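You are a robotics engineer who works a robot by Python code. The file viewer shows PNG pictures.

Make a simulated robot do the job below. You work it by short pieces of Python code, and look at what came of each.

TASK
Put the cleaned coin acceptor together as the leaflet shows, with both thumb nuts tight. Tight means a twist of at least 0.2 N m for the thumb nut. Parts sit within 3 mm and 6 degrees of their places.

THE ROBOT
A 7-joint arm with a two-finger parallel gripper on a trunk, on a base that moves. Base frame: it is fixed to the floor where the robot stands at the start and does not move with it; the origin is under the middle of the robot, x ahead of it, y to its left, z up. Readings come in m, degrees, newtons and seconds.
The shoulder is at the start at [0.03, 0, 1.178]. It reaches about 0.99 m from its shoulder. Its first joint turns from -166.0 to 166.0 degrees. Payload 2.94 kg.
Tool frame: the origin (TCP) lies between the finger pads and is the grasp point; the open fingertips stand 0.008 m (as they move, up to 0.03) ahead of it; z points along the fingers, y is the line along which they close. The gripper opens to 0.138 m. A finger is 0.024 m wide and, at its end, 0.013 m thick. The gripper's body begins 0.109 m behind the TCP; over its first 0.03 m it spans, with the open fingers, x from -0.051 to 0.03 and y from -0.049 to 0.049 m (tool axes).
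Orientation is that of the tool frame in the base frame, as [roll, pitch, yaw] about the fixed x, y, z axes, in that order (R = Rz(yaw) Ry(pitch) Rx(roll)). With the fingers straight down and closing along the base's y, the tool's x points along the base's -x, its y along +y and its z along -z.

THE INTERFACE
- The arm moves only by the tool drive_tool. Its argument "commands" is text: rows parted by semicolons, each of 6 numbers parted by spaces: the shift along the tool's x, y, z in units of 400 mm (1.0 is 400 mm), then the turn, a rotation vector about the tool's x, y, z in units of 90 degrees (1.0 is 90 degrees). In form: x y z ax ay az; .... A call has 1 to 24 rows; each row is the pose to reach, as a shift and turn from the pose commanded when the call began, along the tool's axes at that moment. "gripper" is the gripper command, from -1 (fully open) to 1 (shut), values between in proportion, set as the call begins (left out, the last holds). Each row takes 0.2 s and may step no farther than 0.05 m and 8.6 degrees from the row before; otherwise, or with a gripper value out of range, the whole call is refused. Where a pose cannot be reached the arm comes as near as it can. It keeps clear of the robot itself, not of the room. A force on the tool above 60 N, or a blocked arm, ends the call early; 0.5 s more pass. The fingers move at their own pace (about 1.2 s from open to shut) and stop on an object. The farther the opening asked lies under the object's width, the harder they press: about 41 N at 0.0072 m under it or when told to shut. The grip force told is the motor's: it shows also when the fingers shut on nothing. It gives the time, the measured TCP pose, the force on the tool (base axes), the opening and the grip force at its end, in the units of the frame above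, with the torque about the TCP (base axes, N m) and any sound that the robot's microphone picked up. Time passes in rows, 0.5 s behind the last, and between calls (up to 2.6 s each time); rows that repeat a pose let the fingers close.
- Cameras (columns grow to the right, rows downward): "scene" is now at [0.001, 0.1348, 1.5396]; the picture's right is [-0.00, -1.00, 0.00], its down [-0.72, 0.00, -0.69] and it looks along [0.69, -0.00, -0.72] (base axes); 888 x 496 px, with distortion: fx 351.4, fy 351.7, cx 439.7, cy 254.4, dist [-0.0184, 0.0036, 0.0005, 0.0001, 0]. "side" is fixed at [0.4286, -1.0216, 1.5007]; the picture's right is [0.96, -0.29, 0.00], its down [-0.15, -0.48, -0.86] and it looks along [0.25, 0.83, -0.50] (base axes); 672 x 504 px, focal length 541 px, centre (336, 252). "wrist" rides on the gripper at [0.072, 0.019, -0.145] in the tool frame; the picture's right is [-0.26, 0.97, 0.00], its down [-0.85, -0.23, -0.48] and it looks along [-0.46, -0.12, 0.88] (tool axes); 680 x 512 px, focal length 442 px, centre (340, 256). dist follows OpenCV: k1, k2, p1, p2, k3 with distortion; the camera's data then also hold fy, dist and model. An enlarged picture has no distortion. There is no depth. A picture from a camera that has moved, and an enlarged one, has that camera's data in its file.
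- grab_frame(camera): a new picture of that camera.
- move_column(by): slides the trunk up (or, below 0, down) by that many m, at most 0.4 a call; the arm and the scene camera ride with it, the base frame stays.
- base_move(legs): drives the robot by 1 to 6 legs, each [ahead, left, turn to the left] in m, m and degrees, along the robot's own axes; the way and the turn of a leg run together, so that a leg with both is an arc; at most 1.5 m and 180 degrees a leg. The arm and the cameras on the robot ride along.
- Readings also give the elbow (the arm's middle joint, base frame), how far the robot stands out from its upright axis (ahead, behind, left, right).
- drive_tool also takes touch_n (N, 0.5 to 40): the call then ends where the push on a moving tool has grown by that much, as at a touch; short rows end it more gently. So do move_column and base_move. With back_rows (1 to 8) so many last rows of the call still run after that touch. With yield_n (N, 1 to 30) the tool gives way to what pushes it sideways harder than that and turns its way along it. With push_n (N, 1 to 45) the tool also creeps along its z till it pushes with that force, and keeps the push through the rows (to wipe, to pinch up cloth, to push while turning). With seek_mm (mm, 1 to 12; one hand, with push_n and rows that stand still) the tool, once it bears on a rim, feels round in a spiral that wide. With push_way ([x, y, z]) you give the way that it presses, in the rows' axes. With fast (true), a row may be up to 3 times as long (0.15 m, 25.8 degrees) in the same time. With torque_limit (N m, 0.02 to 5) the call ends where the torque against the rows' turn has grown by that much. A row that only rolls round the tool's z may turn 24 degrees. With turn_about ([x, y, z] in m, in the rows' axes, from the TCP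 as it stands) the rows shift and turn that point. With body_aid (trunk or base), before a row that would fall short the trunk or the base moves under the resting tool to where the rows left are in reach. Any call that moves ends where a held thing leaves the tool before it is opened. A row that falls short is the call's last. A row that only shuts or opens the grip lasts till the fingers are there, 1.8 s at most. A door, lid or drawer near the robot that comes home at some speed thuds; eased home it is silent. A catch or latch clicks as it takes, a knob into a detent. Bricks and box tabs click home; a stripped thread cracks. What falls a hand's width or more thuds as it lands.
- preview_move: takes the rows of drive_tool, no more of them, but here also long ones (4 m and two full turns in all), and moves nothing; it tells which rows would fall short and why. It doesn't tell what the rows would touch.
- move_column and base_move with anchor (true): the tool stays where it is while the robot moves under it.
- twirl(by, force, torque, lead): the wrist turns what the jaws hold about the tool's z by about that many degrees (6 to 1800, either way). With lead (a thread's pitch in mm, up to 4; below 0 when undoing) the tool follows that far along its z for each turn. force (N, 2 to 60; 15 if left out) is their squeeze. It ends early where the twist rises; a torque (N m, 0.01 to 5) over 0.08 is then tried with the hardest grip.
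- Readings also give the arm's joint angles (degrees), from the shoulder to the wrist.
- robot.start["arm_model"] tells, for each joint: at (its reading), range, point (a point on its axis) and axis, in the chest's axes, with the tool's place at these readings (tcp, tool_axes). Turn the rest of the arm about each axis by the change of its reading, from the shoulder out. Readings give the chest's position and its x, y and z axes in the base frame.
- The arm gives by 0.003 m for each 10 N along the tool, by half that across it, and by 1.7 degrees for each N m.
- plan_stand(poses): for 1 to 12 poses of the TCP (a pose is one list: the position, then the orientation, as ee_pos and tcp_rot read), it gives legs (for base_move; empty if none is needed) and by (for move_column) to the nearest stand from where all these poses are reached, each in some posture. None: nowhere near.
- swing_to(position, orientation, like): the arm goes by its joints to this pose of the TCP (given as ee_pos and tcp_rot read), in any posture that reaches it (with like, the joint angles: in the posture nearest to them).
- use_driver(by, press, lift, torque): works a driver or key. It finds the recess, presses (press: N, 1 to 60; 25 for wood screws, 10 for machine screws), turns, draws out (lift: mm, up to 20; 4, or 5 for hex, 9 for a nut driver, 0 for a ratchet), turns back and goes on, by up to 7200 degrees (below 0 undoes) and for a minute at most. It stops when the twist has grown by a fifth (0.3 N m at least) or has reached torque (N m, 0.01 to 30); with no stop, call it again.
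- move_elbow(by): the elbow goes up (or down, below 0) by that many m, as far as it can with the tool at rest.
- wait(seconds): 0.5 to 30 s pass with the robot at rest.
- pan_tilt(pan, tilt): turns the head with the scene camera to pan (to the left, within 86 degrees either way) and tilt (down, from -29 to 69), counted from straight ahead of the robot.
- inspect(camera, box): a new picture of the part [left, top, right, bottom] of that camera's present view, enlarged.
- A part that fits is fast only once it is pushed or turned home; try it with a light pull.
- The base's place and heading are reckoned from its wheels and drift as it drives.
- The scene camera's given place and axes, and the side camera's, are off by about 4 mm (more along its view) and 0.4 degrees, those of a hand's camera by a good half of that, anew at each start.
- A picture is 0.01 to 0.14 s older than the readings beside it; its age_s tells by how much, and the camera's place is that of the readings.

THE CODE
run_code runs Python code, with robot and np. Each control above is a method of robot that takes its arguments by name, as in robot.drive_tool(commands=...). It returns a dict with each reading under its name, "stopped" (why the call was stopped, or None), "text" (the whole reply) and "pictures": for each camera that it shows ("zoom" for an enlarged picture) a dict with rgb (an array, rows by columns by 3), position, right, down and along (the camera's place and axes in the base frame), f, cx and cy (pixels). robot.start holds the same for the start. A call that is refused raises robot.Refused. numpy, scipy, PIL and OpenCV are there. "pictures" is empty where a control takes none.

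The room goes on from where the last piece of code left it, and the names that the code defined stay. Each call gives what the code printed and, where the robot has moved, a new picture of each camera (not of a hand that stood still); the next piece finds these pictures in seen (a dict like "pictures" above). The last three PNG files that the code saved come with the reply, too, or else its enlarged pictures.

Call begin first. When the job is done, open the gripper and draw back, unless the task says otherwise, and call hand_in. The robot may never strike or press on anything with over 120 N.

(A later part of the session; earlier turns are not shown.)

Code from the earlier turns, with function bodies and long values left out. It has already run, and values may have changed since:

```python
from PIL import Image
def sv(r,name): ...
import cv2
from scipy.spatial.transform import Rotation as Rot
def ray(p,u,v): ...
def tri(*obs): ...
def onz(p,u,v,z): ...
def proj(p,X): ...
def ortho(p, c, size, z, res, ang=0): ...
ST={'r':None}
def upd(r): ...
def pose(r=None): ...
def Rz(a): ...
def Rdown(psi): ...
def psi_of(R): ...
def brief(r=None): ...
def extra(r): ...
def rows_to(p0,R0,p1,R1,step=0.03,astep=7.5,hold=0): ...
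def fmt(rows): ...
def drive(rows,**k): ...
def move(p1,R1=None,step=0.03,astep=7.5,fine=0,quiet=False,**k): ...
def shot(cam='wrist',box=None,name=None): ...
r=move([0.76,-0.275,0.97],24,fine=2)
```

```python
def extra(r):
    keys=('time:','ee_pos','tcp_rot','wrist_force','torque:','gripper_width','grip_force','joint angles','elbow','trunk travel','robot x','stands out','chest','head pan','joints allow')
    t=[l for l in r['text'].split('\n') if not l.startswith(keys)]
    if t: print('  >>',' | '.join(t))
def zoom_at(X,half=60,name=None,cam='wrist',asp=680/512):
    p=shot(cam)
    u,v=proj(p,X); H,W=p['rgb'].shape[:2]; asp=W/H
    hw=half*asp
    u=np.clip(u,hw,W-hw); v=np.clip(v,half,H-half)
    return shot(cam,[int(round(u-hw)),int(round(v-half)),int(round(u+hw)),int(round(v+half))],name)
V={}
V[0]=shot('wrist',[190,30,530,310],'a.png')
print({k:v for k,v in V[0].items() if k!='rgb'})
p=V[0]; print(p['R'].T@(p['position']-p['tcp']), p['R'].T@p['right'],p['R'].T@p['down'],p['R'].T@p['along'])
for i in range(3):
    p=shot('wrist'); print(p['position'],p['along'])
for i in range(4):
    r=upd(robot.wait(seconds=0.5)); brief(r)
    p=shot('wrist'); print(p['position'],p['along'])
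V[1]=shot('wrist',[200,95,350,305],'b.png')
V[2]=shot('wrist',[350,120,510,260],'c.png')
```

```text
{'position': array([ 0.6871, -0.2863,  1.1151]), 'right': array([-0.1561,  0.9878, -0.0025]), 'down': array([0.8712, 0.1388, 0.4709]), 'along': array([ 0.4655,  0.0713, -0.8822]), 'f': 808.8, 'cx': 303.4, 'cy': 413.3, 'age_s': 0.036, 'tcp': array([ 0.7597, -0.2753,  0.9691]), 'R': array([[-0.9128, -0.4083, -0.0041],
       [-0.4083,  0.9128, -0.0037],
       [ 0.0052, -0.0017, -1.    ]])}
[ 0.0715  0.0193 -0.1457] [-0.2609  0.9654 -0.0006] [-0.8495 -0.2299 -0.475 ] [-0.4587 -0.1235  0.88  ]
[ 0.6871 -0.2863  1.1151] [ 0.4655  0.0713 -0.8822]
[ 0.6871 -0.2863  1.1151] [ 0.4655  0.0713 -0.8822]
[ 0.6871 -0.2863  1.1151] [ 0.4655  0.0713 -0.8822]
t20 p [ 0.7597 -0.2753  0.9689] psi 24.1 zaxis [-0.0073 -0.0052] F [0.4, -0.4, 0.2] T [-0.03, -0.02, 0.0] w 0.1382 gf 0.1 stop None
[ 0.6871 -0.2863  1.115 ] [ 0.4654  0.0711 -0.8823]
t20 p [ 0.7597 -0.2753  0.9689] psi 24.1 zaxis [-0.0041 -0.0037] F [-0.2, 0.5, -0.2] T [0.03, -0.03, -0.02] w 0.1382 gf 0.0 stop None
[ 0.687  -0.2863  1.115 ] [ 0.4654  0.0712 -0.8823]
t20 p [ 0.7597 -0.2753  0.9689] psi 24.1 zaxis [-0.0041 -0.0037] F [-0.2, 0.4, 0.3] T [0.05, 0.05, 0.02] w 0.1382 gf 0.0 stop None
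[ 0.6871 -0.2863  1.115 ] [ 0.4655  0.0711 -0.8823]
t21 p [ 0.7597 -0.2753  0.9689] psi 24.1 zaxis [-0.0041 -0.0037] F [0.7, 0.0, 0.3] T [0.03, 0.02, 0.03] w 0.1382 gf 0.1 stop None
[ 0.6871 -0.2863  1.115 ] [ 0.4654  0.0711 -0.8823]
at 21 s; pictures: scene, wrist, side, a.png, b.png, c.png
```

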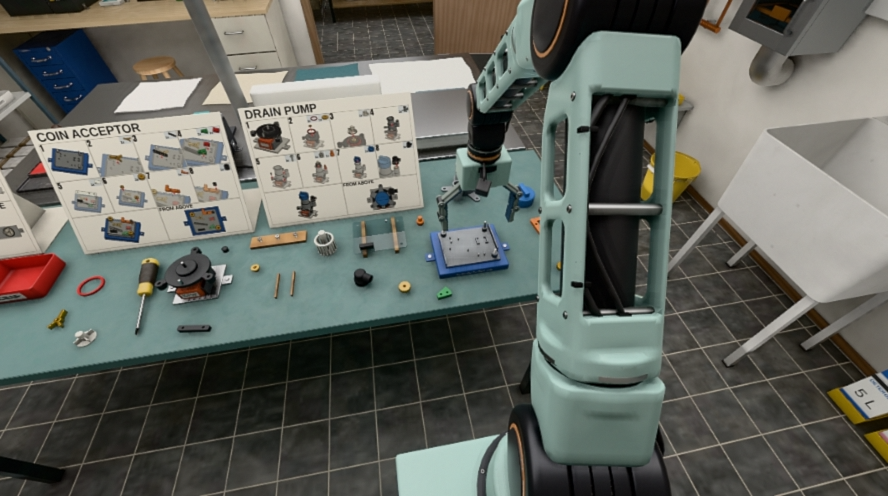

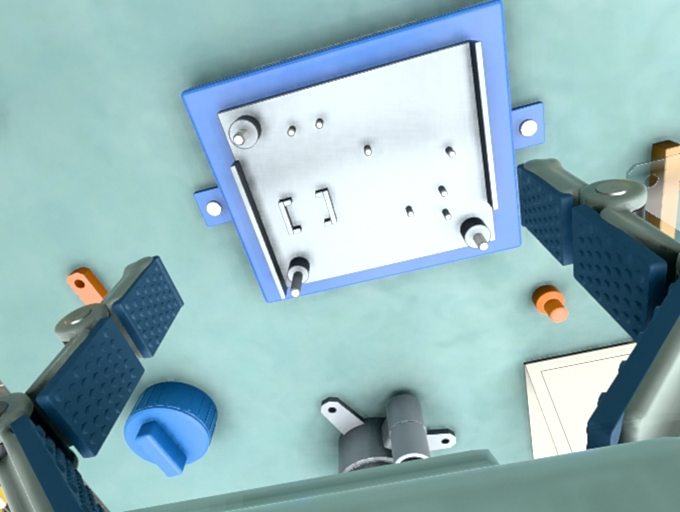

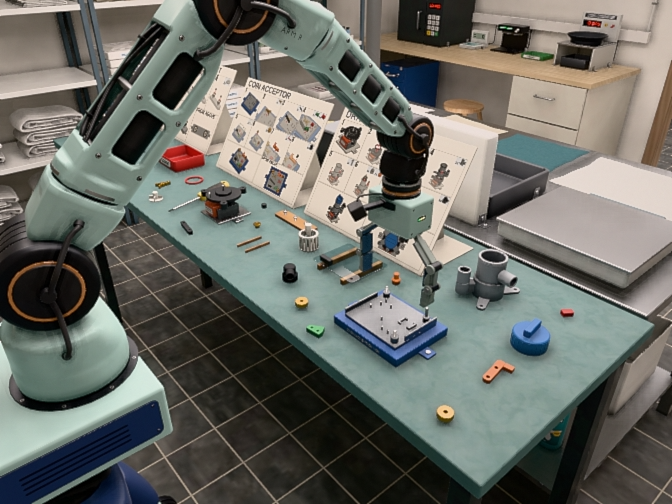

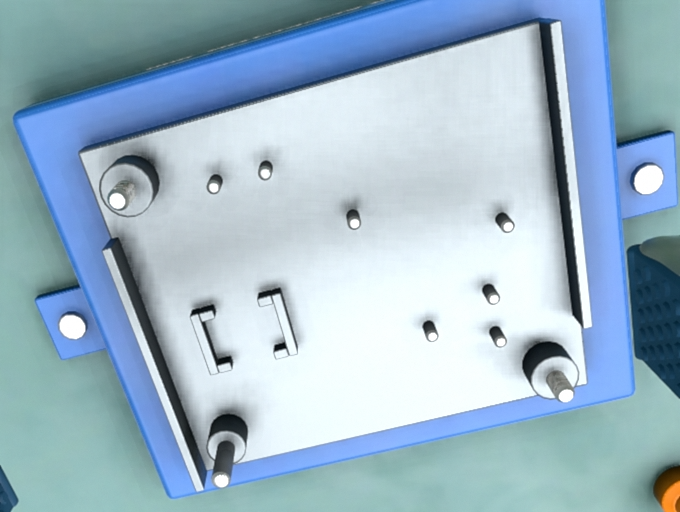

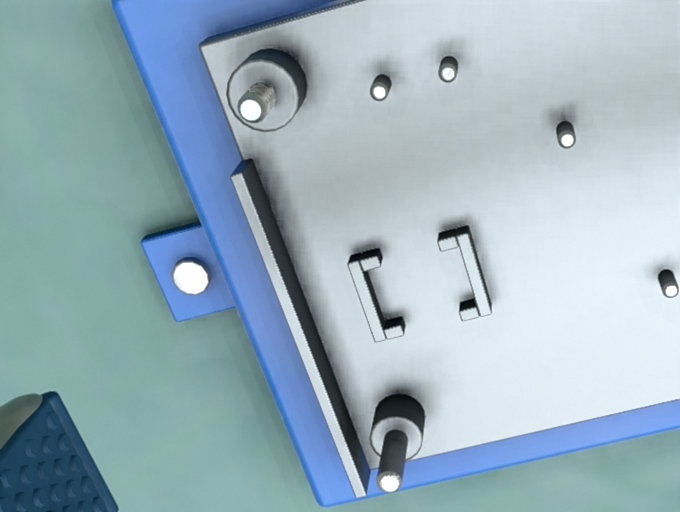

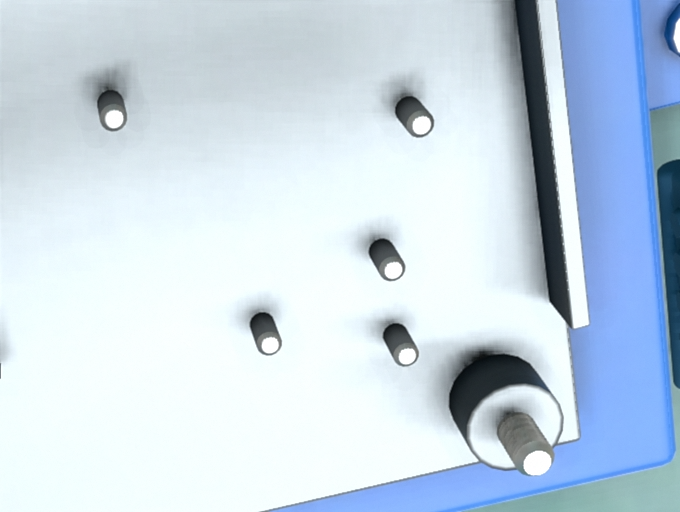

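```python
C=np.array([0.768,-0.272,0.88])
def box_for(p,pts,m=14):
    uv=np.array([proj(p,X) for X in pts]); H,W=p['rgb'].shape[:2]
    l,t=uv.min(0)-m; r_,b=uv.max(0)+m
    return [int(max(0,l)),int(max(0,t)),int(min(W,r_)),int(min(H,b))]
uv0={'sA':(117,200),'g1':(214,186),'g2':(265,172),'r1':(353,223),'r2':(507,226),'c1':(493,297),'c2':(500,341),'cp':(432,335),'sB':(566,395),'sL':(221,479)}
zg={k:(0.905 if k[0]=='s' else 0.885) for k in uv0}; zg['sL']=0.915
P0={k:onz(V[0],*uv0[k],zg[k]) for k in uv0}
print(P0)
views=[V[0]]
def look(psi,z,off=0.012):
    a=np.radians(psi); 
    move([C[0]-off*np.cos(a),C[1]-off*np.sin(a),z],psi)
    upd(robot.wait(seconds=0.5))
    p=shot(); q=shot('wrist',box_for(p,list(P0.values()),20)); views.append(q); return q
for psi,z in [(84,0.98),(144,0.97),(84,1.0),(24,1.02),(-36,0.97),(-96,0.98),(-146,0.97)]:
    q=look(psi,z)
def sheet(ims,cols,scale=1.0):
    ims=[cv2.resize(i,None,fx=scale,fy=scale,interpolation=cv2.INTER_AREA) for i in ims]
    while len(ims)%cols: ims.append(np.zeros_like(ims[0]))
    return np.vstack([np.hstack(ims[i:i+cols]) for i in range(0,len(ims),cols)])
Image.fromarray(sheet([v['rgb'] for v in views],3,0.6)).save('a.png')
```

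```text
{'sA': array([ 0.7439, -0.3266,  0.905 ]), 'g1': array([ 0.7411, -0.3037,  0.885 ]), 'g2': array([ 0.735 , -0.2901,  0.885 ]), 'r1': array([ 0.7452, -0.2633,  0.885 ]), 'r2': array([ 0.7392, -0.2195,  0.885 ]), 'c1': array([ 0.7606, -0.2178,  0.885 ]), 'c2': array([ 0.7741, -0.2119,  0.885 ]), 'cp': array([ 0.7754, -0.233 ,  0.885 ]), 'sB': array([ 0.78  , -0.1949,  0.905 ]), 'sL': array([ 0.8181, -0.2906,  0.915 ])}
t23 p [ 0.7671 -0.2826  0.9799] psi 84.1 zaxis [-0.0029  0.0056] F [0.5, 1.3, 0.4] T [0.03, -0.01, 0.02] w 0.1382 gf 0.2 stop None
t26 p [ 0.7773 -0.2799  0.9706] psi 144.2 zaxis [ 0.0008 -0.0049] F [0.5, -0.8, 0.0] T [-0.01, 0.01, 0.0] w 0.1382 gf 0.1 stop None
t28 p [ 0.7666 -0.2831  1.0005] psi 84.1 zaxis [ 0.0048 -0.004 ] F [-0.3, -0.3, -0.7] T [-0.02, 0.0, 0.04] w 0.1382 gf 0.1 stop None
t31 p [ 0.7566 -0.2783  1.02  ] psi 23.6 zaxis [0.0002 0.0039] F [-0.6, 0.6, 0.3] T [-0.02, 0.01, 0.0] w 0.1382 gf 0.0 stop None
t34 p [ 0.7591 -0.2649  0.9704] psi -36.0 zaxis [-0.0042  0.0031] F [-0.6, 0.1, 0.9] T [0.01, 0.0, 0.03] w 0.1382 gf 0.1 stop None
t36 p [ 0.7699 -0.259   0.9798] psi -96.3 zaxis [ 0.0069 -0.0008] F [0.1, -0.4, 0.5] T [0.02, -0.01, 0.0] w 0.1382 gf 0.2 stop None
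t39 p [ 0.778  -0.2638  0.9691] psi -146.1 zaxis [-0.0019  0.0029] F [-0.2, -0.7, 0.3] T [-0.02, 0.01, 0.02] w 0.1382 gf 0.1 stop None
at 39 s; pictures: scene, wrist, side, a.png
```

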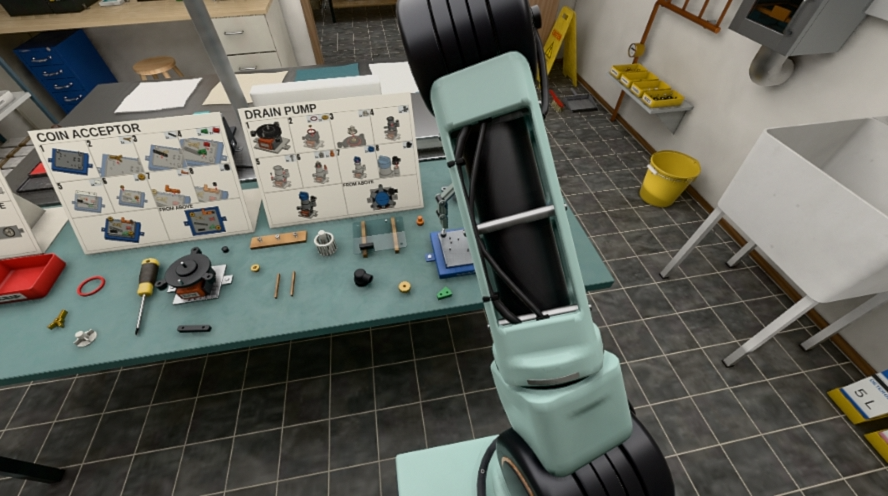

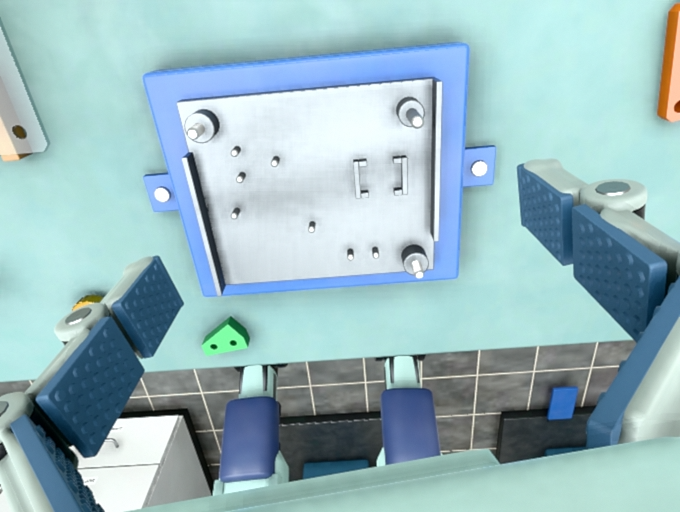

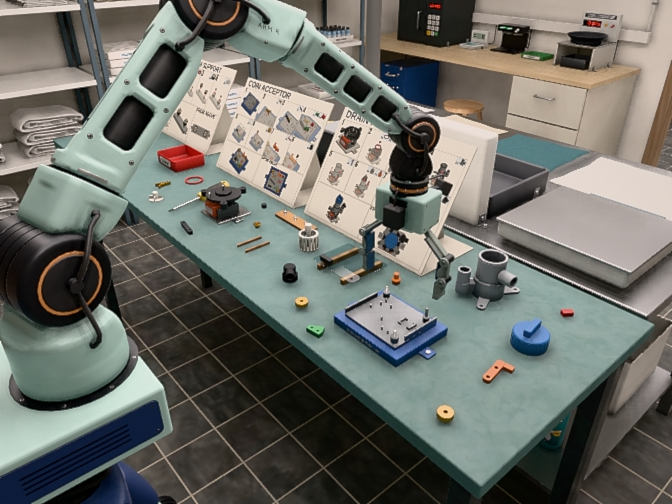

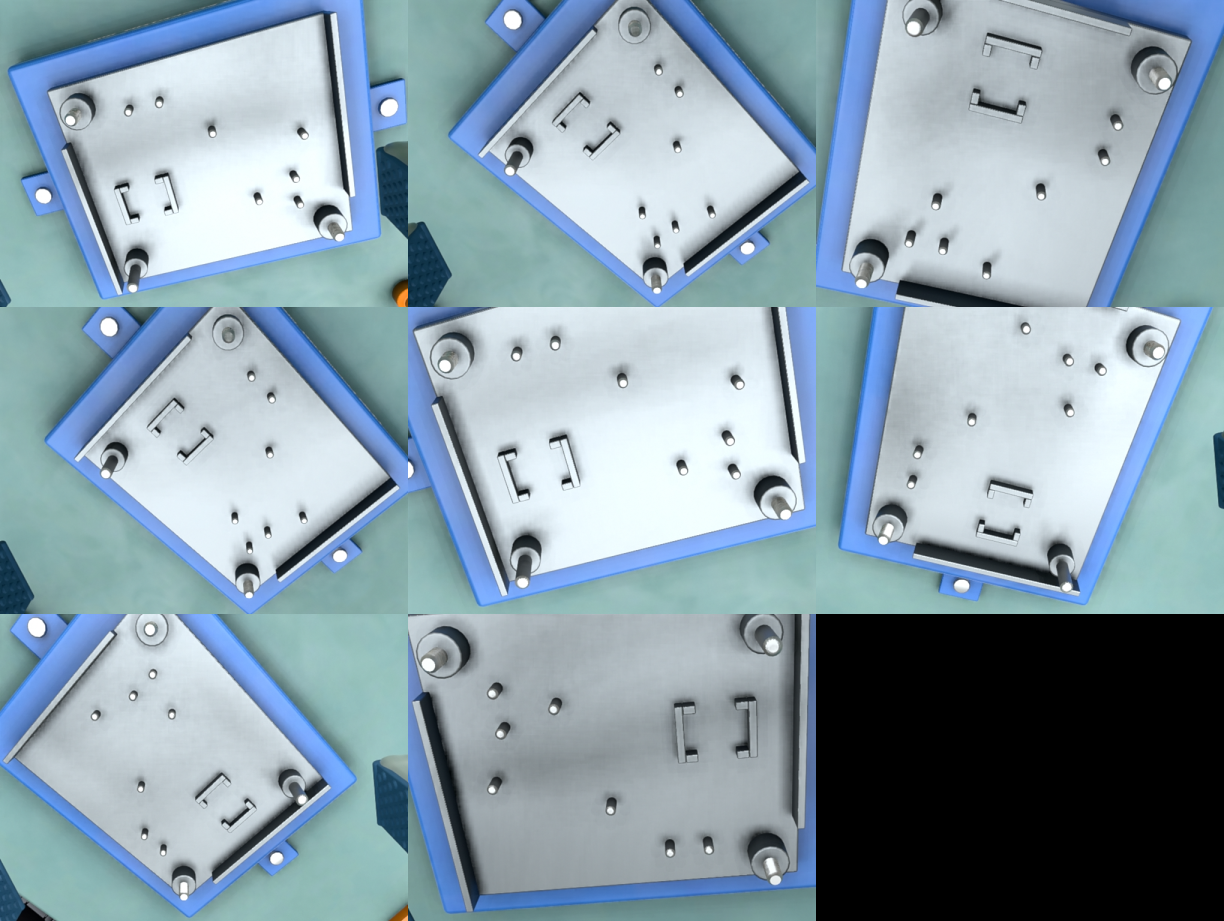

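```python
from scipy import ndimage as ndi
from scipy.optimize import least_squares
def blobs(p,X,rad,win=0.006):
    g=p['rgb'].astype(float).min(2) if False else p['rgb'].astype(float).mean(2)
    uv=proj(p,X); s=p['f']/((np.array(X)-p['position'])@p['along'])
    rp=rad*s; w=int(win*s)
    H,W=g.shape
    if not(rp+2<uv[0]<W-rp-2 and rp+2<uv[1]<H-rp-2): return None
    resp=ndi.gaussian_filter(g,rp*0.5)-ndi.gaussian_filter(g,rp*1.1)
    u0,v0=int(uv[0]),int(uv[1]); l,t=max(0,u0-w),max(0,v0-w)
    sub=resp[t:v0+w+1,l:u0+w+1]; j,i=np.unravel_index(sub.argmax(),sub.shape); u0,v0=l+i,t+j
    # refine: bright component at subpixel level
    w=int(rp*2+3); l,t=max(0,u0-w),max(0,v0-w); sub=g[t:v0+w+1,l:u0+w+1]
    big=cv2.resize(sub,None,fx=4,fy=4,interpolation=cv2.INTER_CUBIC)
    pk=g[v0,u0]; thr=pk*0.83
    lab,n=ndi.label(big>thr); c=lab[(v0-t)*4+2,(u0-l)*4+2]
    if c==0: return None
    m=lab==c; area=m.sum()/16; req=np.sqrt(area/np.pi)/s
    cy,cx=ndi.center_of_mass(m)
    return (l+(cx+0.5)/4-0.5,t+(cy+0.5)/4-0.5,req,pk)
RAD={k:(0.0019 if k[0]=='s' else 0.0013) for k in P0}
# rough heights from two opposite views
man={'sA':(775,880),'g1':(708,848),'g2':(670,850),'r1':(611,809),'r2':(494,788),'c1':(502,733),'c2':(494,692),'cp':(554,708),'sB':(426,665),'sL':(773,647)}
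P1={}
for k in man:
    X,e=tri((views[0],*uv0[k]),(views[7],(man[k][0]-408)/0.6,(man[k][1]-614)/0.6)); P1[k]=X; print(k,X,np.round(e,4))
obs=[]
for i,p in enumerate(views):
    for k in P1:
        b=blobs(p,P1[k],RAD[k],0.005)
        if b is not None and 0.7*RAD[k]<b[2]<1.25*RAD[k]: obs.append((i,k,b[0],b[1]))
        else: print('miss',i,k,b)
print(len(obs))
```

```text
sA [ 0.7432 -0.3247  0.9051] [0.0019 0.0019]
g1 [ 0.7397 -0.3016  0.8884] [0.002 0.002]
g2 [ 0.734  -0.2883  0.8877] [0.0019 0.0019]
r1 [ 0.7438 -0.2619  0.8889] [0.0018 0.0018]
r2 [ 0.7381 -0.2192  0.8887] [0.0014 0.0014]
c1 [ 0.7592 -0.2174  0.8886] [0.0014 0.0014]
c2 [ 0.7724 -0.2117  0.8888] [0.0014 0.0014]
cp [ 0.7736 -0.2323  0.8889] [0.0016 0.0016]
sB [ 0.7796 -0.1931  0.9054] [0.0018 0.0018]
sL [ 0.8193 -0.2891  0.9122] [0.0016 0.0016]
miss 1 sA (np.float64(367.3527284119389), np.float64(30.005439735702893), np.float64(0.0033524004827961912), np.float64(183.0))
miss 3 sA (np.float64(368.4832963140833), np.float64(31.87415956297275), np.float64(0.0033692763315675673), np.float64(192.0))
78
at 39 s; pictures: none, as the robot has not moved
```

```python
def camR(p):
    M=np.c_[p['right'],p['down'],p['along']]; U,_,Vt=np.linalg.svd(M); return U@Vt
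def corr(p,x):
    q=dict(p); Rc=camR(p); R2=Rc@Rot.from_rotvec(x[3:6]).as_matrix()
    q['position']=np.array(p['position'])+Rc@x[:3]; q['right'],q['down'],q['along']=R2.T
    q['cx']=p['cx']+x[6]; q['cy']=p['cy']+x[6]
    return q
keys=list(P1)
def res(x,pp=0):
    cal=np.r_[x[:6],pp]; P=x[6:].reshape(-1,3); vs=[corr(v,cal) for v in views]; out=[]
    for i,k,u,v in obs:
        X=P[keys.index(k)]; s=vs[i]['f']/((X-vs[i]['position'])@vs[i]['along'])
        out+=list((proj(vs[i],X)-[u,v])/s*1000)
    return np.r_[out,x[:3]/0.003*0.1,x[3:6]/0.005*0.1]
for pp in (0,-0.5):
    sol=least_squares(res,np.r_[np.zeros(6),np.array([P1[k] for k in keys]).ravel()],args=(pp,),loss='soft_l1',f_scale=0.2)
    e=res(sol.x,pp)[:-6].reshape(-1,2); print(pp,'rms mm',np.sqrt((e**2).mean()),sol.x[:3]*1000,np.degrees(sol.x[3:6]))
for i in range(len(views)):
    m=[j for j,o in enumerate(obs) if o[0]==i]; print(i,e[m].mean(0),e[m].std(0))
CAL=np.r_[sol.x[:6],-0.5]
PIN={k:sol.x[6:].reshape(-1,3)[i] for i,k in enumerate(keys)}
for k in PIN: print(k,PIN[k])
Ms=[v['R'].T@camR(v) for v in views]; ts=[v['R'].T@(v['position']-v['tcp']) for v in views]
print(np.array(ts)); print(Rot.from_matrix(Ms).as_euler('xyz',degrees=True))
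```

```text
0 rms mm 0.40650524504553837 [ 3.5823  1.7342 -0.0744] [ 0.4999 -0.4944  0.3342]
-0.5 rms mm 0.4027570828825146 [3.311  1.2537 0.2895] [ 0.4807 -0.4547  0.2927]
0 [0.4615 0.1073] [0.0504 0.0729]
1 [ 0.0495 -0.9912] [0.0783 0.1127]
2 [0.0089 0.0832] [0.1849 0.116 ]
3 [-0.6767  0.2602] [0.027  0.1842]
4 [-0.0057 -0.1399] [0.0963 0.0645]
5 [-0.2729 -0.1287] [0.2321 0.1321]
6 [0.4844 0.5033] [0.0898 0.1395]
7 [-0.2326 -0.1307] [0.1666 0.1614]
sA [ 0.7432 -0.3245  0.9036]
g1 [ 0.7396 -0.3012  0.8881]
g2 [ 0.7337 -0.2877  0.8881]
r1 [ 0.7437 -0.261   0.8882]
r2 [ 0.7381 -0.218   0.8881]
c1 [ 0.7597 -0.2164  0.8882]
c2 [ 0.7727 -0.2108  0.8882]
cp [ 0.774  -0.2317  0.8884]
sB [ 0.7805 -0.1926  0.9037]
sL [ 0.8201 -0.2888  0.911 ]
[[ 0.0715  0.0193 -0.1457]
 [ 0.0707  0.0204 -0.1466]
 [ 0.072   0.0192 -0.146 ]
 [ 0.0714  0.0202 -0.144 ]
 [ 0.0703  0.021  -0.1444]
 [ 0.0717  0.0204 -0.1455]
 [ 0.0716  0.0183 -0.1434]
 [ 0.0713  0.0195 -0.1443]]
[[-28.3567   0.0317 105.1225]
 [-28.3878  -0.2157 105.1684]
 [-28.4316  -0.044  105.1322]
 [-28.4453  -0.0853 105.1196]
 [-28.4635  -0.0312 105.2623]
 [-28.3356  -0.0391 105.1414]
 [-28.4334   0.0674 105.2032]
 [-28.574    0.0332 105.3139]]
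at 39 s; pictures: none, as the robot has not moved
```

```python
# free per-view poses -> exact pin layout
def res2(x):
    P=x[:30].reshape(-1,3); D=x[30:].reshape(-1,6); vs=[corr(corr(v,CAL),np.r_[D[i],0]) for i,v in enumerate(views)]; out=[]
    for i,k,u,v in obs:
        X=P[keys.index(k)]; s=vs[i]['f']/((X-vs[i]['position'])@vs[i]['along'])
        out+=list((proj(vs[i],X)-[u,v])/s*1000/0.04)
    return np.r_[out,(D[:,:3]/0.0007).ravel(),(D[:,3:]/0.002).ravel()]
sol2=least_squares(res2,np.r_[np.array([PIN[k] for k in keys]).ravel(),np.zeros(6*len(views))],loss='soft_l1',x_scale=0.001)
e=res2(sol2.x)[:2*len(obs)]*0.04; print('rms',np.sqrt((e**2).mean()))
D=sol2.x[30:].reshape(-1,6)
for i,v in enumerate(views):
    t=corr(corr(v,CAL),np.r_[D[i],0]); 
    print(i,'dcam',(t['position']-corr(v,CAL)['position'])*1000,np.degrees(D[i,3:]),'in tool',v['R'].T@(t['position']-v['tcp'])*1000,Rot.from_matrix(v['R'].T@camR(t)).as_euler('xyz',degrees=True))
for i,k in enumerate(keys): print(k,sol2.x[:30].reshape(-1,3)[i])
def tcpview(v,x):
    q=dict(v); R2=v['R']@Rot.from_euler('xyz',x[3:6],degrees=True).as_matrix()
    q['position']=v['tcp']+v['R']@x[:3]; q['right'],q['down'],q['along']=R2.T; q['cx']-=.5;q['cy']-=.5; return q
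def res3(x):
    P=x[6:].reshape(-1,3); vs=[tcpview(v,x) for v in views]; out=[]
    for i,k,u,v in obs:
        X=P[keys.index(k)]; s=vs[i]['f']/((X-vs[i]['position'])@vs[i]['along'])
        out+=list((proj(vs[i],X)-[u,v])/s*1000)
    return np.r_[out,(x[:3]-[0.0715,0.0195,-0.145])/0.003*0.1]
s3=least_squares(res3,np.r_[0.0715,0.0195,-0.145,-28.4,0,105.2,np.array([PIN[k] for k in keys]).ravel()])
e=res3(s3.x)[:-3].reshape(-1,2); print('tcp-based rms',np.sqrt((e**2).mean()),s3.x[:6])
for i in range(len(views)):
    m=[j for j,o in enumerate(obs) if o[0]==i]; print(i,e[m].mean(0),e[m].std(0))
```

```text
rms 0.02746104711182008
0 dcam [ 0.1778 -0.0658  0.4059] [-0.2225  0.0027  0.0569] in tool [  69.332    22.0885 -146.4104] [-28.0994  -0.2024 105.6439]
1 dcam [ 0.3036 -0.8352 -0.4023] [-0.1933  0.2403  0.118 ] in tool [  69.4351   22.8321 -146.5342] [-28.1032  -0.211  105.6324]
2 dcam [ 0.1454  2.2409 -0.082 ] [-0.1369  0.5584  0.2563] in tool [  68.6881   20.2045 -146.2521] [-28.0893   0.3068 105.569 ]
3 dcam [ 0.873  -0.5657 -0.0462] [-0.2856  0.148   0.1764] in tool [  69.8179   22.1115 -144.2852] [-28.2524  -0.1341 105.6782]
4 dcam [ 0.242  -0.5884 -0.0421] [-0.1249  0.0327 -0.0421] in tool [  68.248    23.2498 -144.7288] [-28.1088  -0.2843 105.6826]
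5 dcam [-1.3315 -0.859  -0.8243] [-0.5395  0.0845  0.0537] in tool [  70.2112   21.8094 -144.9623] [-28.3958  -0.2026 105.6212]
6 dcam [-0.7592  0.0588  0.4448] [-0.6714  0.1768  0.0837] in tool [  69.5293   20.3772 -144.1766] [-28.6246   0.0003 105.6659]
7 dcam [-0.4481  2.4358  0.5606] [-0.6871  0.6014  0.2126] in tool [  70.2028   20.1034 -145.2383] [-28.7813   0.402  105.6879]
sA [ 0.7429 -0.3239  0.9092]
g1 [ 0.7394 -0.3012  0.8941]
g2 [ 0.7337 -0.2879  0.894 ]
r1 [ 0.7434 -0.2618  0.894 ]
r2 [ 0.738  -0.2197  0.8938]
c1 [ 0.7591 -0.2181  0.8938]
c2 [ 0.7719 -0.2127  0.8937]
cp [ 0.7731 -0.2331  0.8939]
sB [ 0.7796 -0.1947  0.9085]
sL [ 0.8184 -0.2891  0.9159]
tcp-based rms 0.3949928238914152 [  0.0679   0.0357  -0.1305 -28.2155   0.6013 116.7191]
0 [-0.0096  0.0532] [0.0682 0.0949]
1 [-0.2676 -0.3755] [0.0602 0.149 ]
2 [-0.0669  0.1453] [0.0936 0.1727]
3 [-0.676  -0.4509] [0.0885 0.0296]
4 [0.6293 0.2536] [0.073  0.0855]
5 [ 0.4114 -0.6114] [0.0659 0.0561]
6 [-0.1562  0.5415] [0.1402 0.1073]
7 [0.043  0.3604] [0.1116 0.1409]
at 39 s; pictures: none, as the robot has not moved
```

```python
def lookat(psi,z,dx=0,dy=0,tx=0,ty=0):
    R=Rdown(psi)@Rot.from_euler('xy',[tx,ty],degrees=True).as_matrix()
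    # put plate centre near the given point in tool frame
    p=C-R@np.array([dx,dy,z])
    move(p,R,quiet=True); upd(robot.wait(seconds=0.5))
    p=shot(); q=shot('wrist',box_for(p,list(PIN.values()),16)); views.append(q); return q
for a in [(-96,0.15,-0.03,0,0,0),(-36,0.2,-0.06,0,0,0),(-36,0.1,-0.02,0,0,15),(24,0.1,-0.02,0,0,20),(24,0.2,-0.12,0,0,0),(24,0.08,-0.03,0,0,0),(24,0.14,-0.03,0.02,15,0),(24,0.14,-0.03,-0.03,-15,0),(24,0.12,-0.04,0,0,-15),(70,0.2,-0.03,0,0,0),(114,0.1,-0.04,0,0,0),(114,0.14,-0.03,0,0,15),(160,0.16,-0.04,0,0,0),(114,0.12,-0.04,0,12,-10),(60,0.09,-0.035,0,0,0),(24,0.12,-0.03,0,0,0)]:
    lookat(*a)
brief()
Image.fromarray(sheet([v['rgb'] for v in views[8:]],4,0.45)).save('a.png')
```

```text
t74 p [ 0.7413 -0.2844  1.0008] psi 24.1 zaxis [-0.0002 -0.0039] F [0.6, 0.7, -0.5] T [0.01, 0.01, 0.02] w 0.1382 gf 0.1 stop None
at 74 s; pictures: scene, wrist, side, a.png
```

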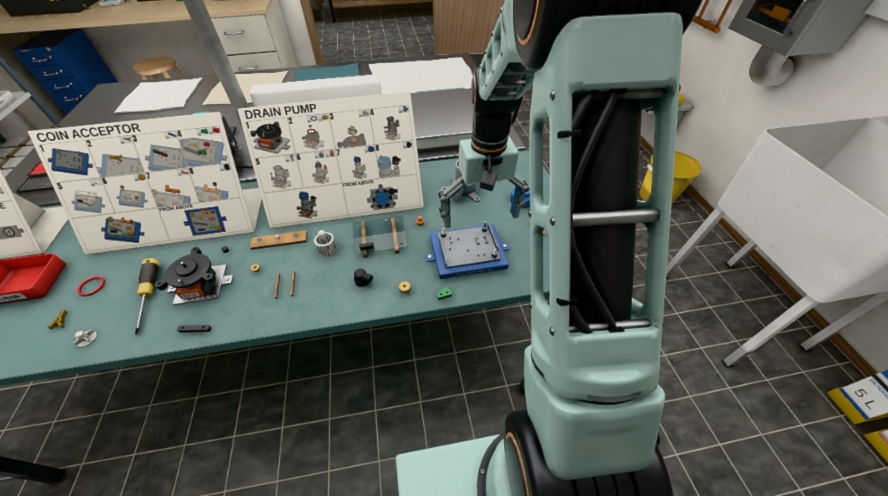

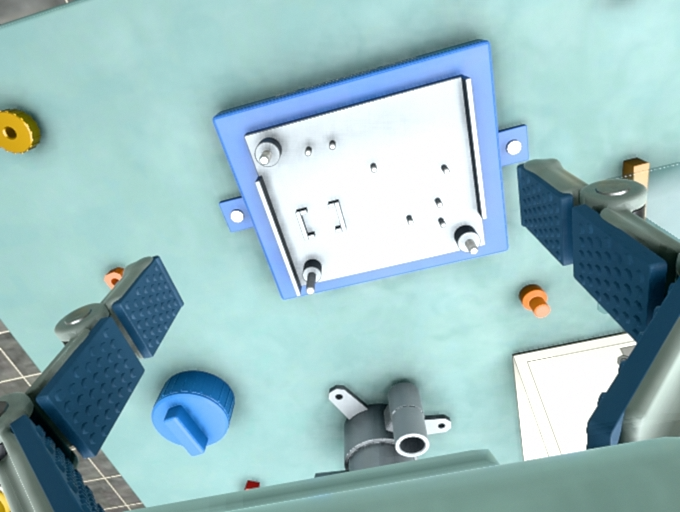

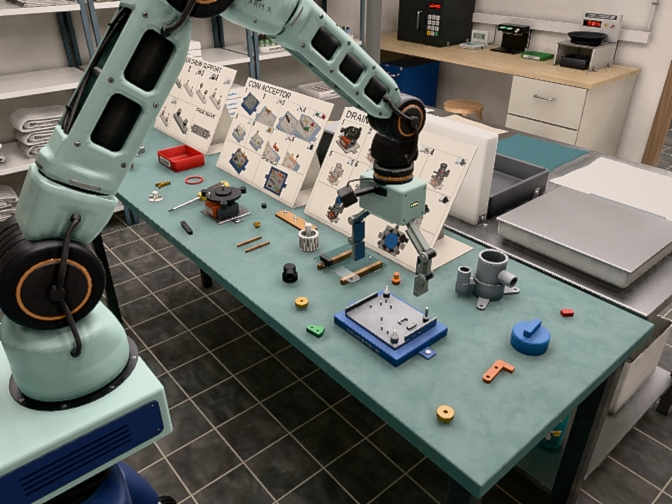

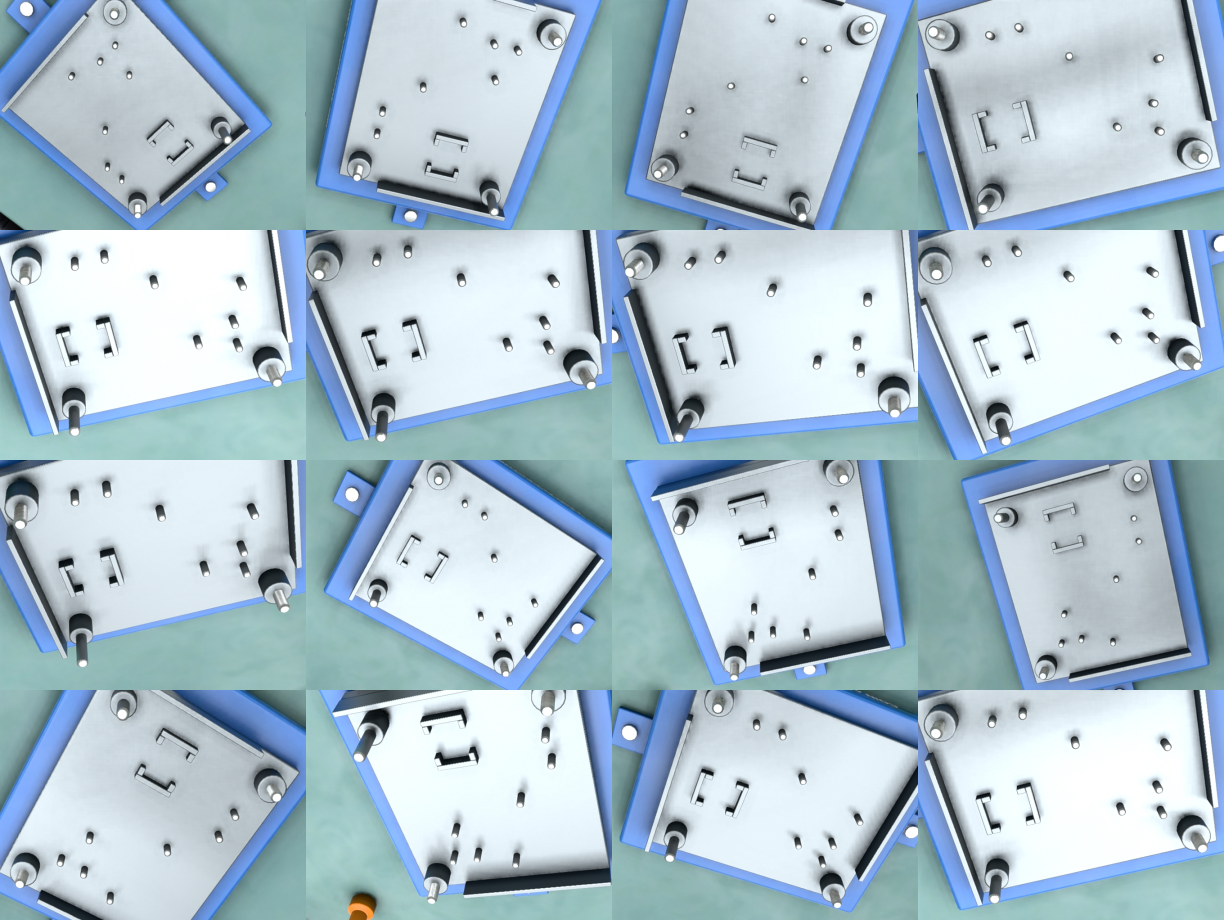

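```python
obs=[]
for i,p in enumerate(views):
    q=corr(p,CAL)
    for k in PIN:
        b=blobs(q,PIN[k],RAD[k],0.003)
        if b is not None and 0.7*RAD[k]<b[2]<1.25*RAD[k]: obs.append((i,k,b[0],b[1]))
print(len(obs))
NT=np.mean([v['R'].T@(v['position']-v['tcp']) for v in views],0); NR=Rot.from_matrix([v['R'].T@camR(v) for v in views]).mean().as_matrix()
print(NT,np.std([v['R'].T@(v['position']-v['tcp']) for v in views],0),np.degrees(np.std((Rot.from_matrix(NR).inv()*Rot.from_matrix([v['R'].T@camR(v) for v in views])).as_rotvec(),0)))
def tool_from_cam(v):
    R=camR(v)@NR.T; return np.array(v['position'])-R@NT,R
oi=np.array([o[0] for o in obs]); ok=np.array([keys.index(o[1]) for o in obs])
ouv=np.array([[(o[2]-views[o[0]]['cx']+0.5)/views[o[0]]['f'],(o[3]-views[o[0]]['cy']+0.5)/views[o[0]]['f']] for o in obs])
TC=[tool_from_cam(v) for v in views]; pc=np.array([t[0] for t in TC]); Rc_=Rot.from_matrix([t[1] for t in TC])
pt=np.array([v['tcp'] for v in views]); Rt_=Rot.from_matrix([v['R'] for v in views]); n=len(views)
print('tool from cam - tcp reading std',np.std(pc-pt,0))
def res4(x,full=False):
    mt=NT+x[:3]; mR=Rot.from_matrix(NR)*Rot.from_rotvec(x[3:6]); P=x[6:36].reshape(-1,3); D=x[36:].reshape(-1,6)
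    p=pc+D[:,:3]; R=Rot.from_rotvec(D[:,3:])*Rc_
    cp=p+R.apply(mt); cR=R*mR
    Xc=cR[oi].inv().apply(P[ok]-cp[oi]); e=(Xc[:,:2]-ouv*Xc[:,2:])/0.00004
    e=np.sign(e)*np.sqrt(2*(np.sqrt(1+e**2)-1)+1e-12)
    a=(p-pc); b=(R*Rc_.inv()).as_rotvec(); c=(p-pt); d=(R*Rt_.inv()).as_rotvec()
    if full: return e,a,b,c,d
    return np.r_[e.ravel(),a.ravel()/0.0004,b.ravel()/0.0015,c.ravel()/0.0005,d.ravel()/0.0015,x[:3]/0.003,x[3:6]/0.005]
s4=least_squares(res4,np.r_[np.zeros(6),np.array([PIN[k] for k in keys]).ravel(),np.zeros(6*n)],x_scale=0.001,max_nfev=200)
e,a,b,c,d=res4(s4.x,True); print(np.sqrt((e**2).mean())*0.04,'cam',a.std(0)*1e3,np.degrees(b.std(0)),'tcp',c.std(0)*1e3,np.degrees(d.std(0)))
cov=np.linalg.inv(s4.jac.T@s4.jac); sg=np.sqrt(np.diag(cov))
print(s4.x[:3]*1e3,np.degrees(s4.x[3:6]),'+-',sg[:3]*1e3,np.degrees(sg[3:6]))
PIN={k:s4.x[6:36].reshape(-1,3)[i] for i,k in enumerate(keys)}
for k in PIN: print(k,PIN[k])
```

```text
231
[ 0.0714  0.0195 -0.1451] [0.0009 0.0009 0.0008] [0.0574 0.0732 0.092 ]
tool from cam - tcp reading std [0.0008 0.0008 0.0008]
0.01648332638342074 cam [0.5036 0.5177 0.5535] [0.0455 0.0372 0.0466] tcp [0.6469 0.5554 0.485 ] [0.0551 0.0626 0.053 ]
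[ 1.5032  1.1672 -0.4306] [-0.0731  0.183   0.1116] +- [0.1986 0.207  0.6016] [0.0225 0.0513 0.0928]
sA [ 0.7433 -0.325   0.9027]
g1 [ 0.7396 -0.3015  0.8874]
g2 [ 0.7336 -0.2879  0.8874]
r1 [ 0.7434 -0.2609  0.8874]
r2 [ 0.7375 -0.2176  0.8875]
c1 [ 0.7593 -0.2158  0.8875]
c2 [ 0.7724 -0.21    0.8875]
cp [ 0.7738 -0.2311  0.8875]
sB [ 0.7802 -0.1915  0.9027]
sL [ 0.8209 -0.2886  0.9098]
at 74 s; pictures: none, as the robot has not moved
```

```python
MT=NT+s4.x[:3]; MR=NR@Rot.from_rotvec(s4.x[3:6]).as_matrix()
def setcam(v,p,R):
    q=dict(v); q['position']=p+R@MT; q['right'],q['down'],q['along']=(R@MR).T; q['tcp']=p; q['R']=R; return q
def wshot(box=None,name=None):
    v=shot('wrist',box,name); p,R=tool_from_cam(v)
    v['cx']-=0.5; v['cy']-=0.5
    p=(p+v['tcp'])/2; R=Rot.from_matrix([R,v['R']]).mean().as_matrix()
    return setcam(v,p,R)
def intool(v): return setcam(v,np.zeros(3),np.eye(3))
def wzoom(pts,m=14,name=None,tool=False):
    p=wshot(); 
    if tool: p=intool(p)
    uv=np.array([proj(p,X) for X in np.atleast_2d(pts)]); l,t=uv.min(0)-m; r_,b=uv.max(0)+m
    w=max(r_-l,(b-t)*680/512,680/6); w=min(w,680); h=w*512/680
    cu=np.clip((l+r_)/2,w/2,680-w/2); cv=np.clip((t+b)/2,h/2,512-h/2)
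    return wshot([int(round(cu-w/2)),int(round(cv-h/2)),int(round(cu+w/2)),int(round(cv+h/2))],name)
O=(PIN['sA']+PIN['sB'])/2; O[2]=0
d1=PIN['g1']-PIN['g2']; d2=PIN['c2']-PIN['c1']; d3=PIN['cp']-(PIN['c1']+PIN['c2'])/2
print(np.degrees([np.arctan2(d1[1],d1[0])+np.pi/2,np.arctan2(d2[1],d2[0]),np.arctan2(d3[1],d3[0])+np.pi/2]))
HA=23.8
RA=Rz(HA-90)
PA={k:RA.T@(PIN[k]-O) for k in PIN}
for k in PA: print(k,PA[k]*1000)
def grip(g,n=1):
    r=drive([np.zeros(6)]*n,gripper=g); return r
def gw(w): return 1-2*w/0.138
out=[]
for w in (0.03,0.012,0.0):
    r=grip(gw(w),2); brief(r); out.append(wshot())
Image.fromarray(sheet([o['rgb'] for o in out],2,1)).save('a.png')
p,R=pose()
q=zoom_at(p,45,'b.png','side')
FS=q; FW=out
```

```text
[23.7152 23.6926 23.694 ]
sA [ 53.6534 -43.8573 902.6735]
g1 [ 30.6784 -37.7257 887.3693]
g2 [ 15.7689 -37.7036 887.3698]
r1 [ -4.9363 -17.8535 887.441 ]
r2 [-46.9815  -5.7307 887.4682]
c1 [-39.8453  14.8868 887.4704]
c2 [-39.8184  29.2096 887.4746]
cp [-19.9386  22.0114 887.4704]
sB [-53.6534  43.8573 902.7111]
sL [ 51.6432  41.9062 909.7716]
  >> mean force: [0.09, 0.29, -0.13]
t76 p [ 0.7413 -0.2844  1.0008] psi 24.1 zaxis [-0.0002 -0.0039] F [-0.6, -0.6, -0.7] T [0.01, -0.01, 0.0] w 0.0304 gf 0.2 stop None
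  >> mean force: [-0.23, -0.24, 0.03]
t76 p [ 0.7413 -0.2844  1.0008] psi 24.1 zaxis [-0.0002 -0.0039] F [0.0, 0.6, -0.1] T [-0.02, -0.02, 0.01] w 0.0122 gf 0.4 stop None
  >> mean force: [-0.2, 0.0, 0.18]
t77 p [ 0.7413 -0.2845  1.0008] psi 24.1 zaxis [-0.0002 -0.0039] F [0.0, -1.5, -0.3] T [0.01, 0.0, 0.0] w 0.0 gf 29.6 stop None
at 77 s; pictures: scene, wrist, side, a.png, b.png
```

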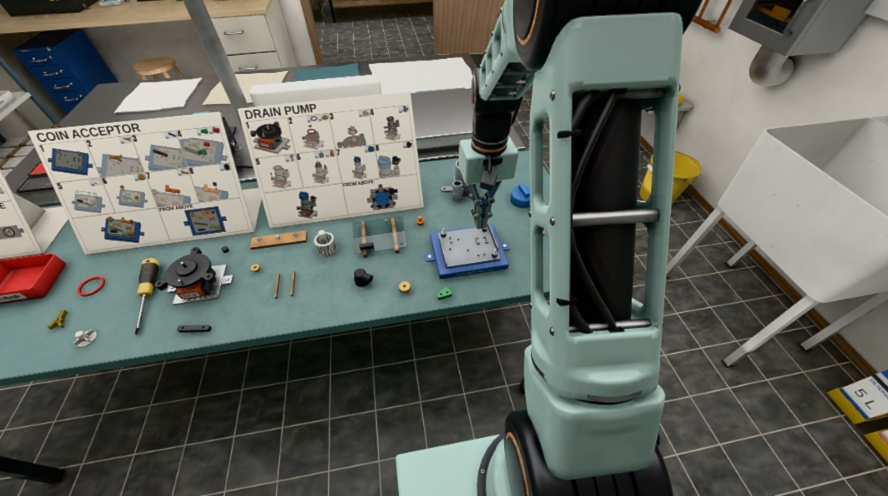

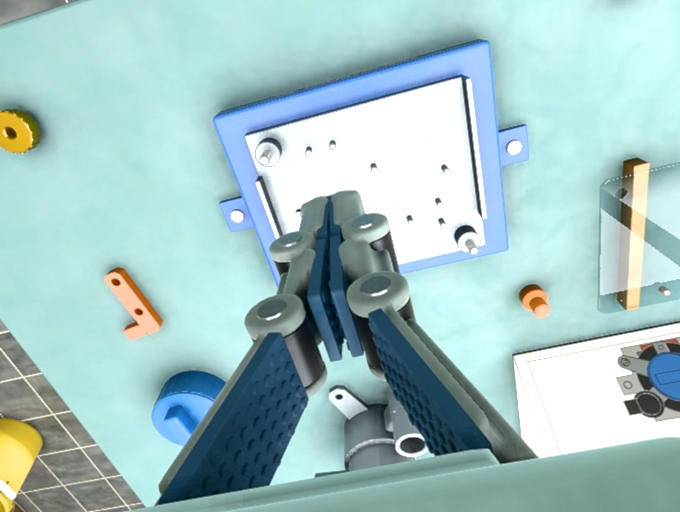

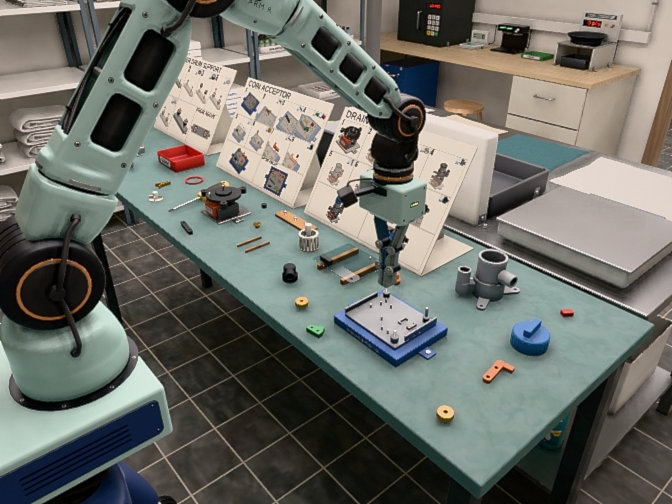

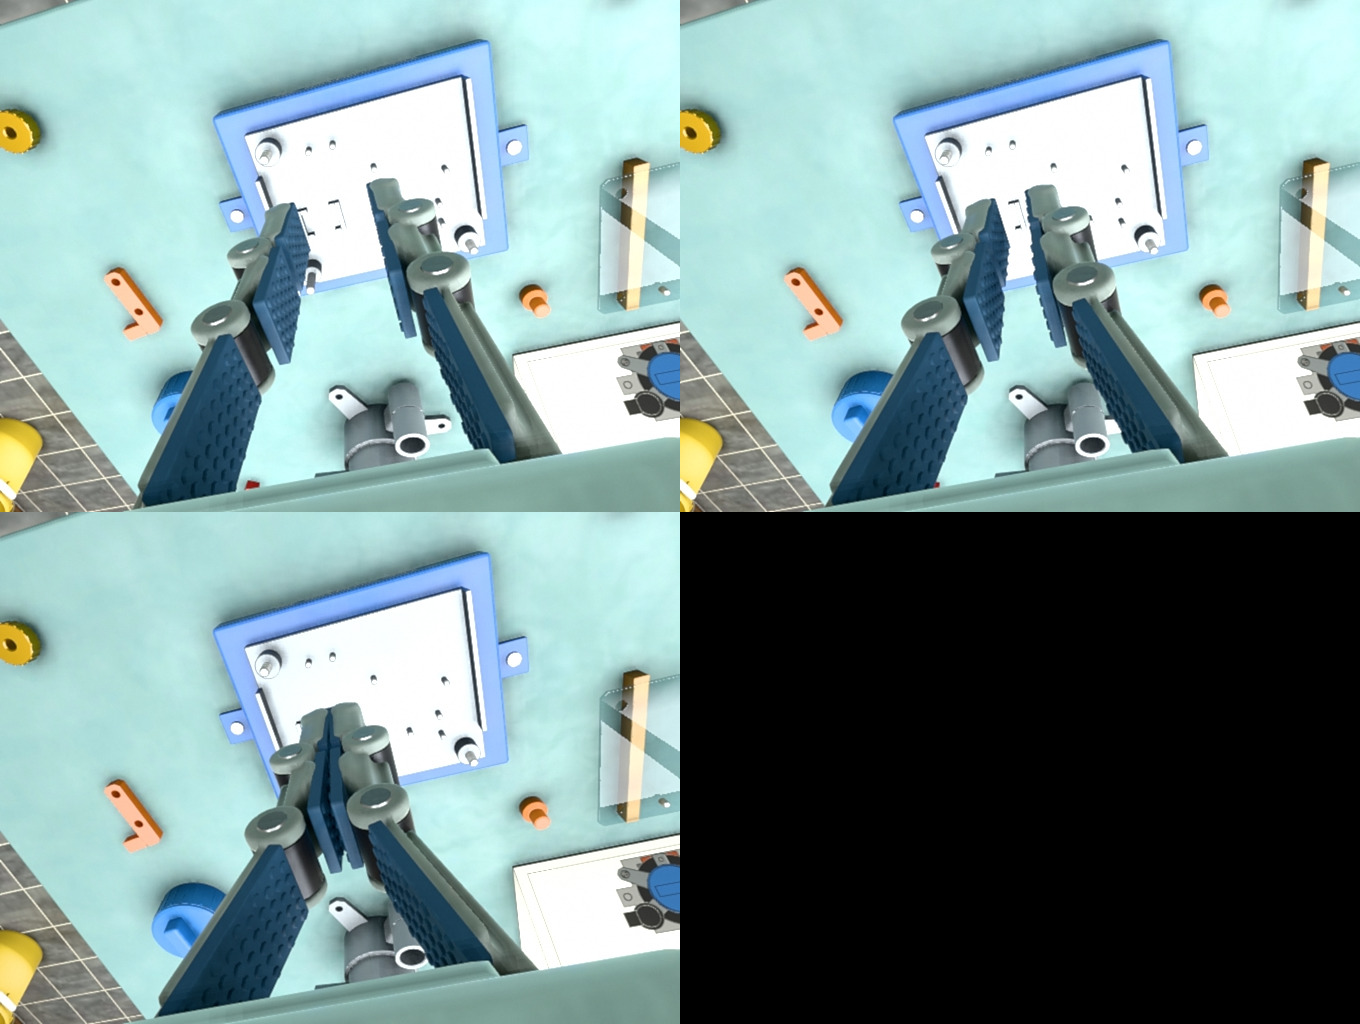

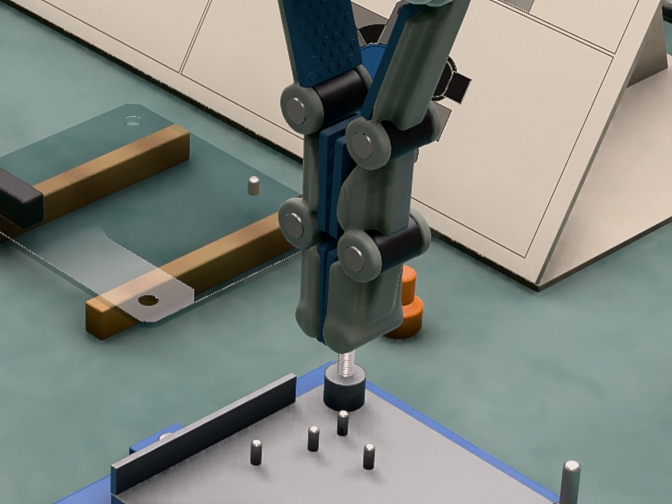

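```python
HA=23.7; RA=Rz(HA-90); PA={k:RA.T@(PIN[k]-O) for k in PIN}
grip(gw(0.11),2)
def survey(X,psi,z=0.09,dx=-0.01,ty=0,rad=0.022):
    X=np.array(X); R=Rdown(psi)@Rot.from_euler('y',ty,degrees=True).as_matrix()
    move(X-R@np.array([dx,0,z]),R,quiet=True); upd(robot.wait(seconds=0.5))
    return wzoom([X+d for d in rad*np.array([[1,0,0],[-1,0,0],[0,1,0],[0,-1,0]])],5)
def show(ps,name='a.png',cols=2): Image.fromarray(sheet([p['rgb'] if isinstance(p,dict) else p for p in ps],cols,1)).save(name)
G=[survey([0.626,-0.241,0.86],a,0.11) for a in (-30,90)]
N1=[survey([0.621,-0.147,0.86],a,0.11) for a in (90,-30)]
show(G+N1)
```

```text
>> mean force: [-0.06, -0.18, 0.04]
at 92 s; pictures: scene, wrist, side, a.png
```

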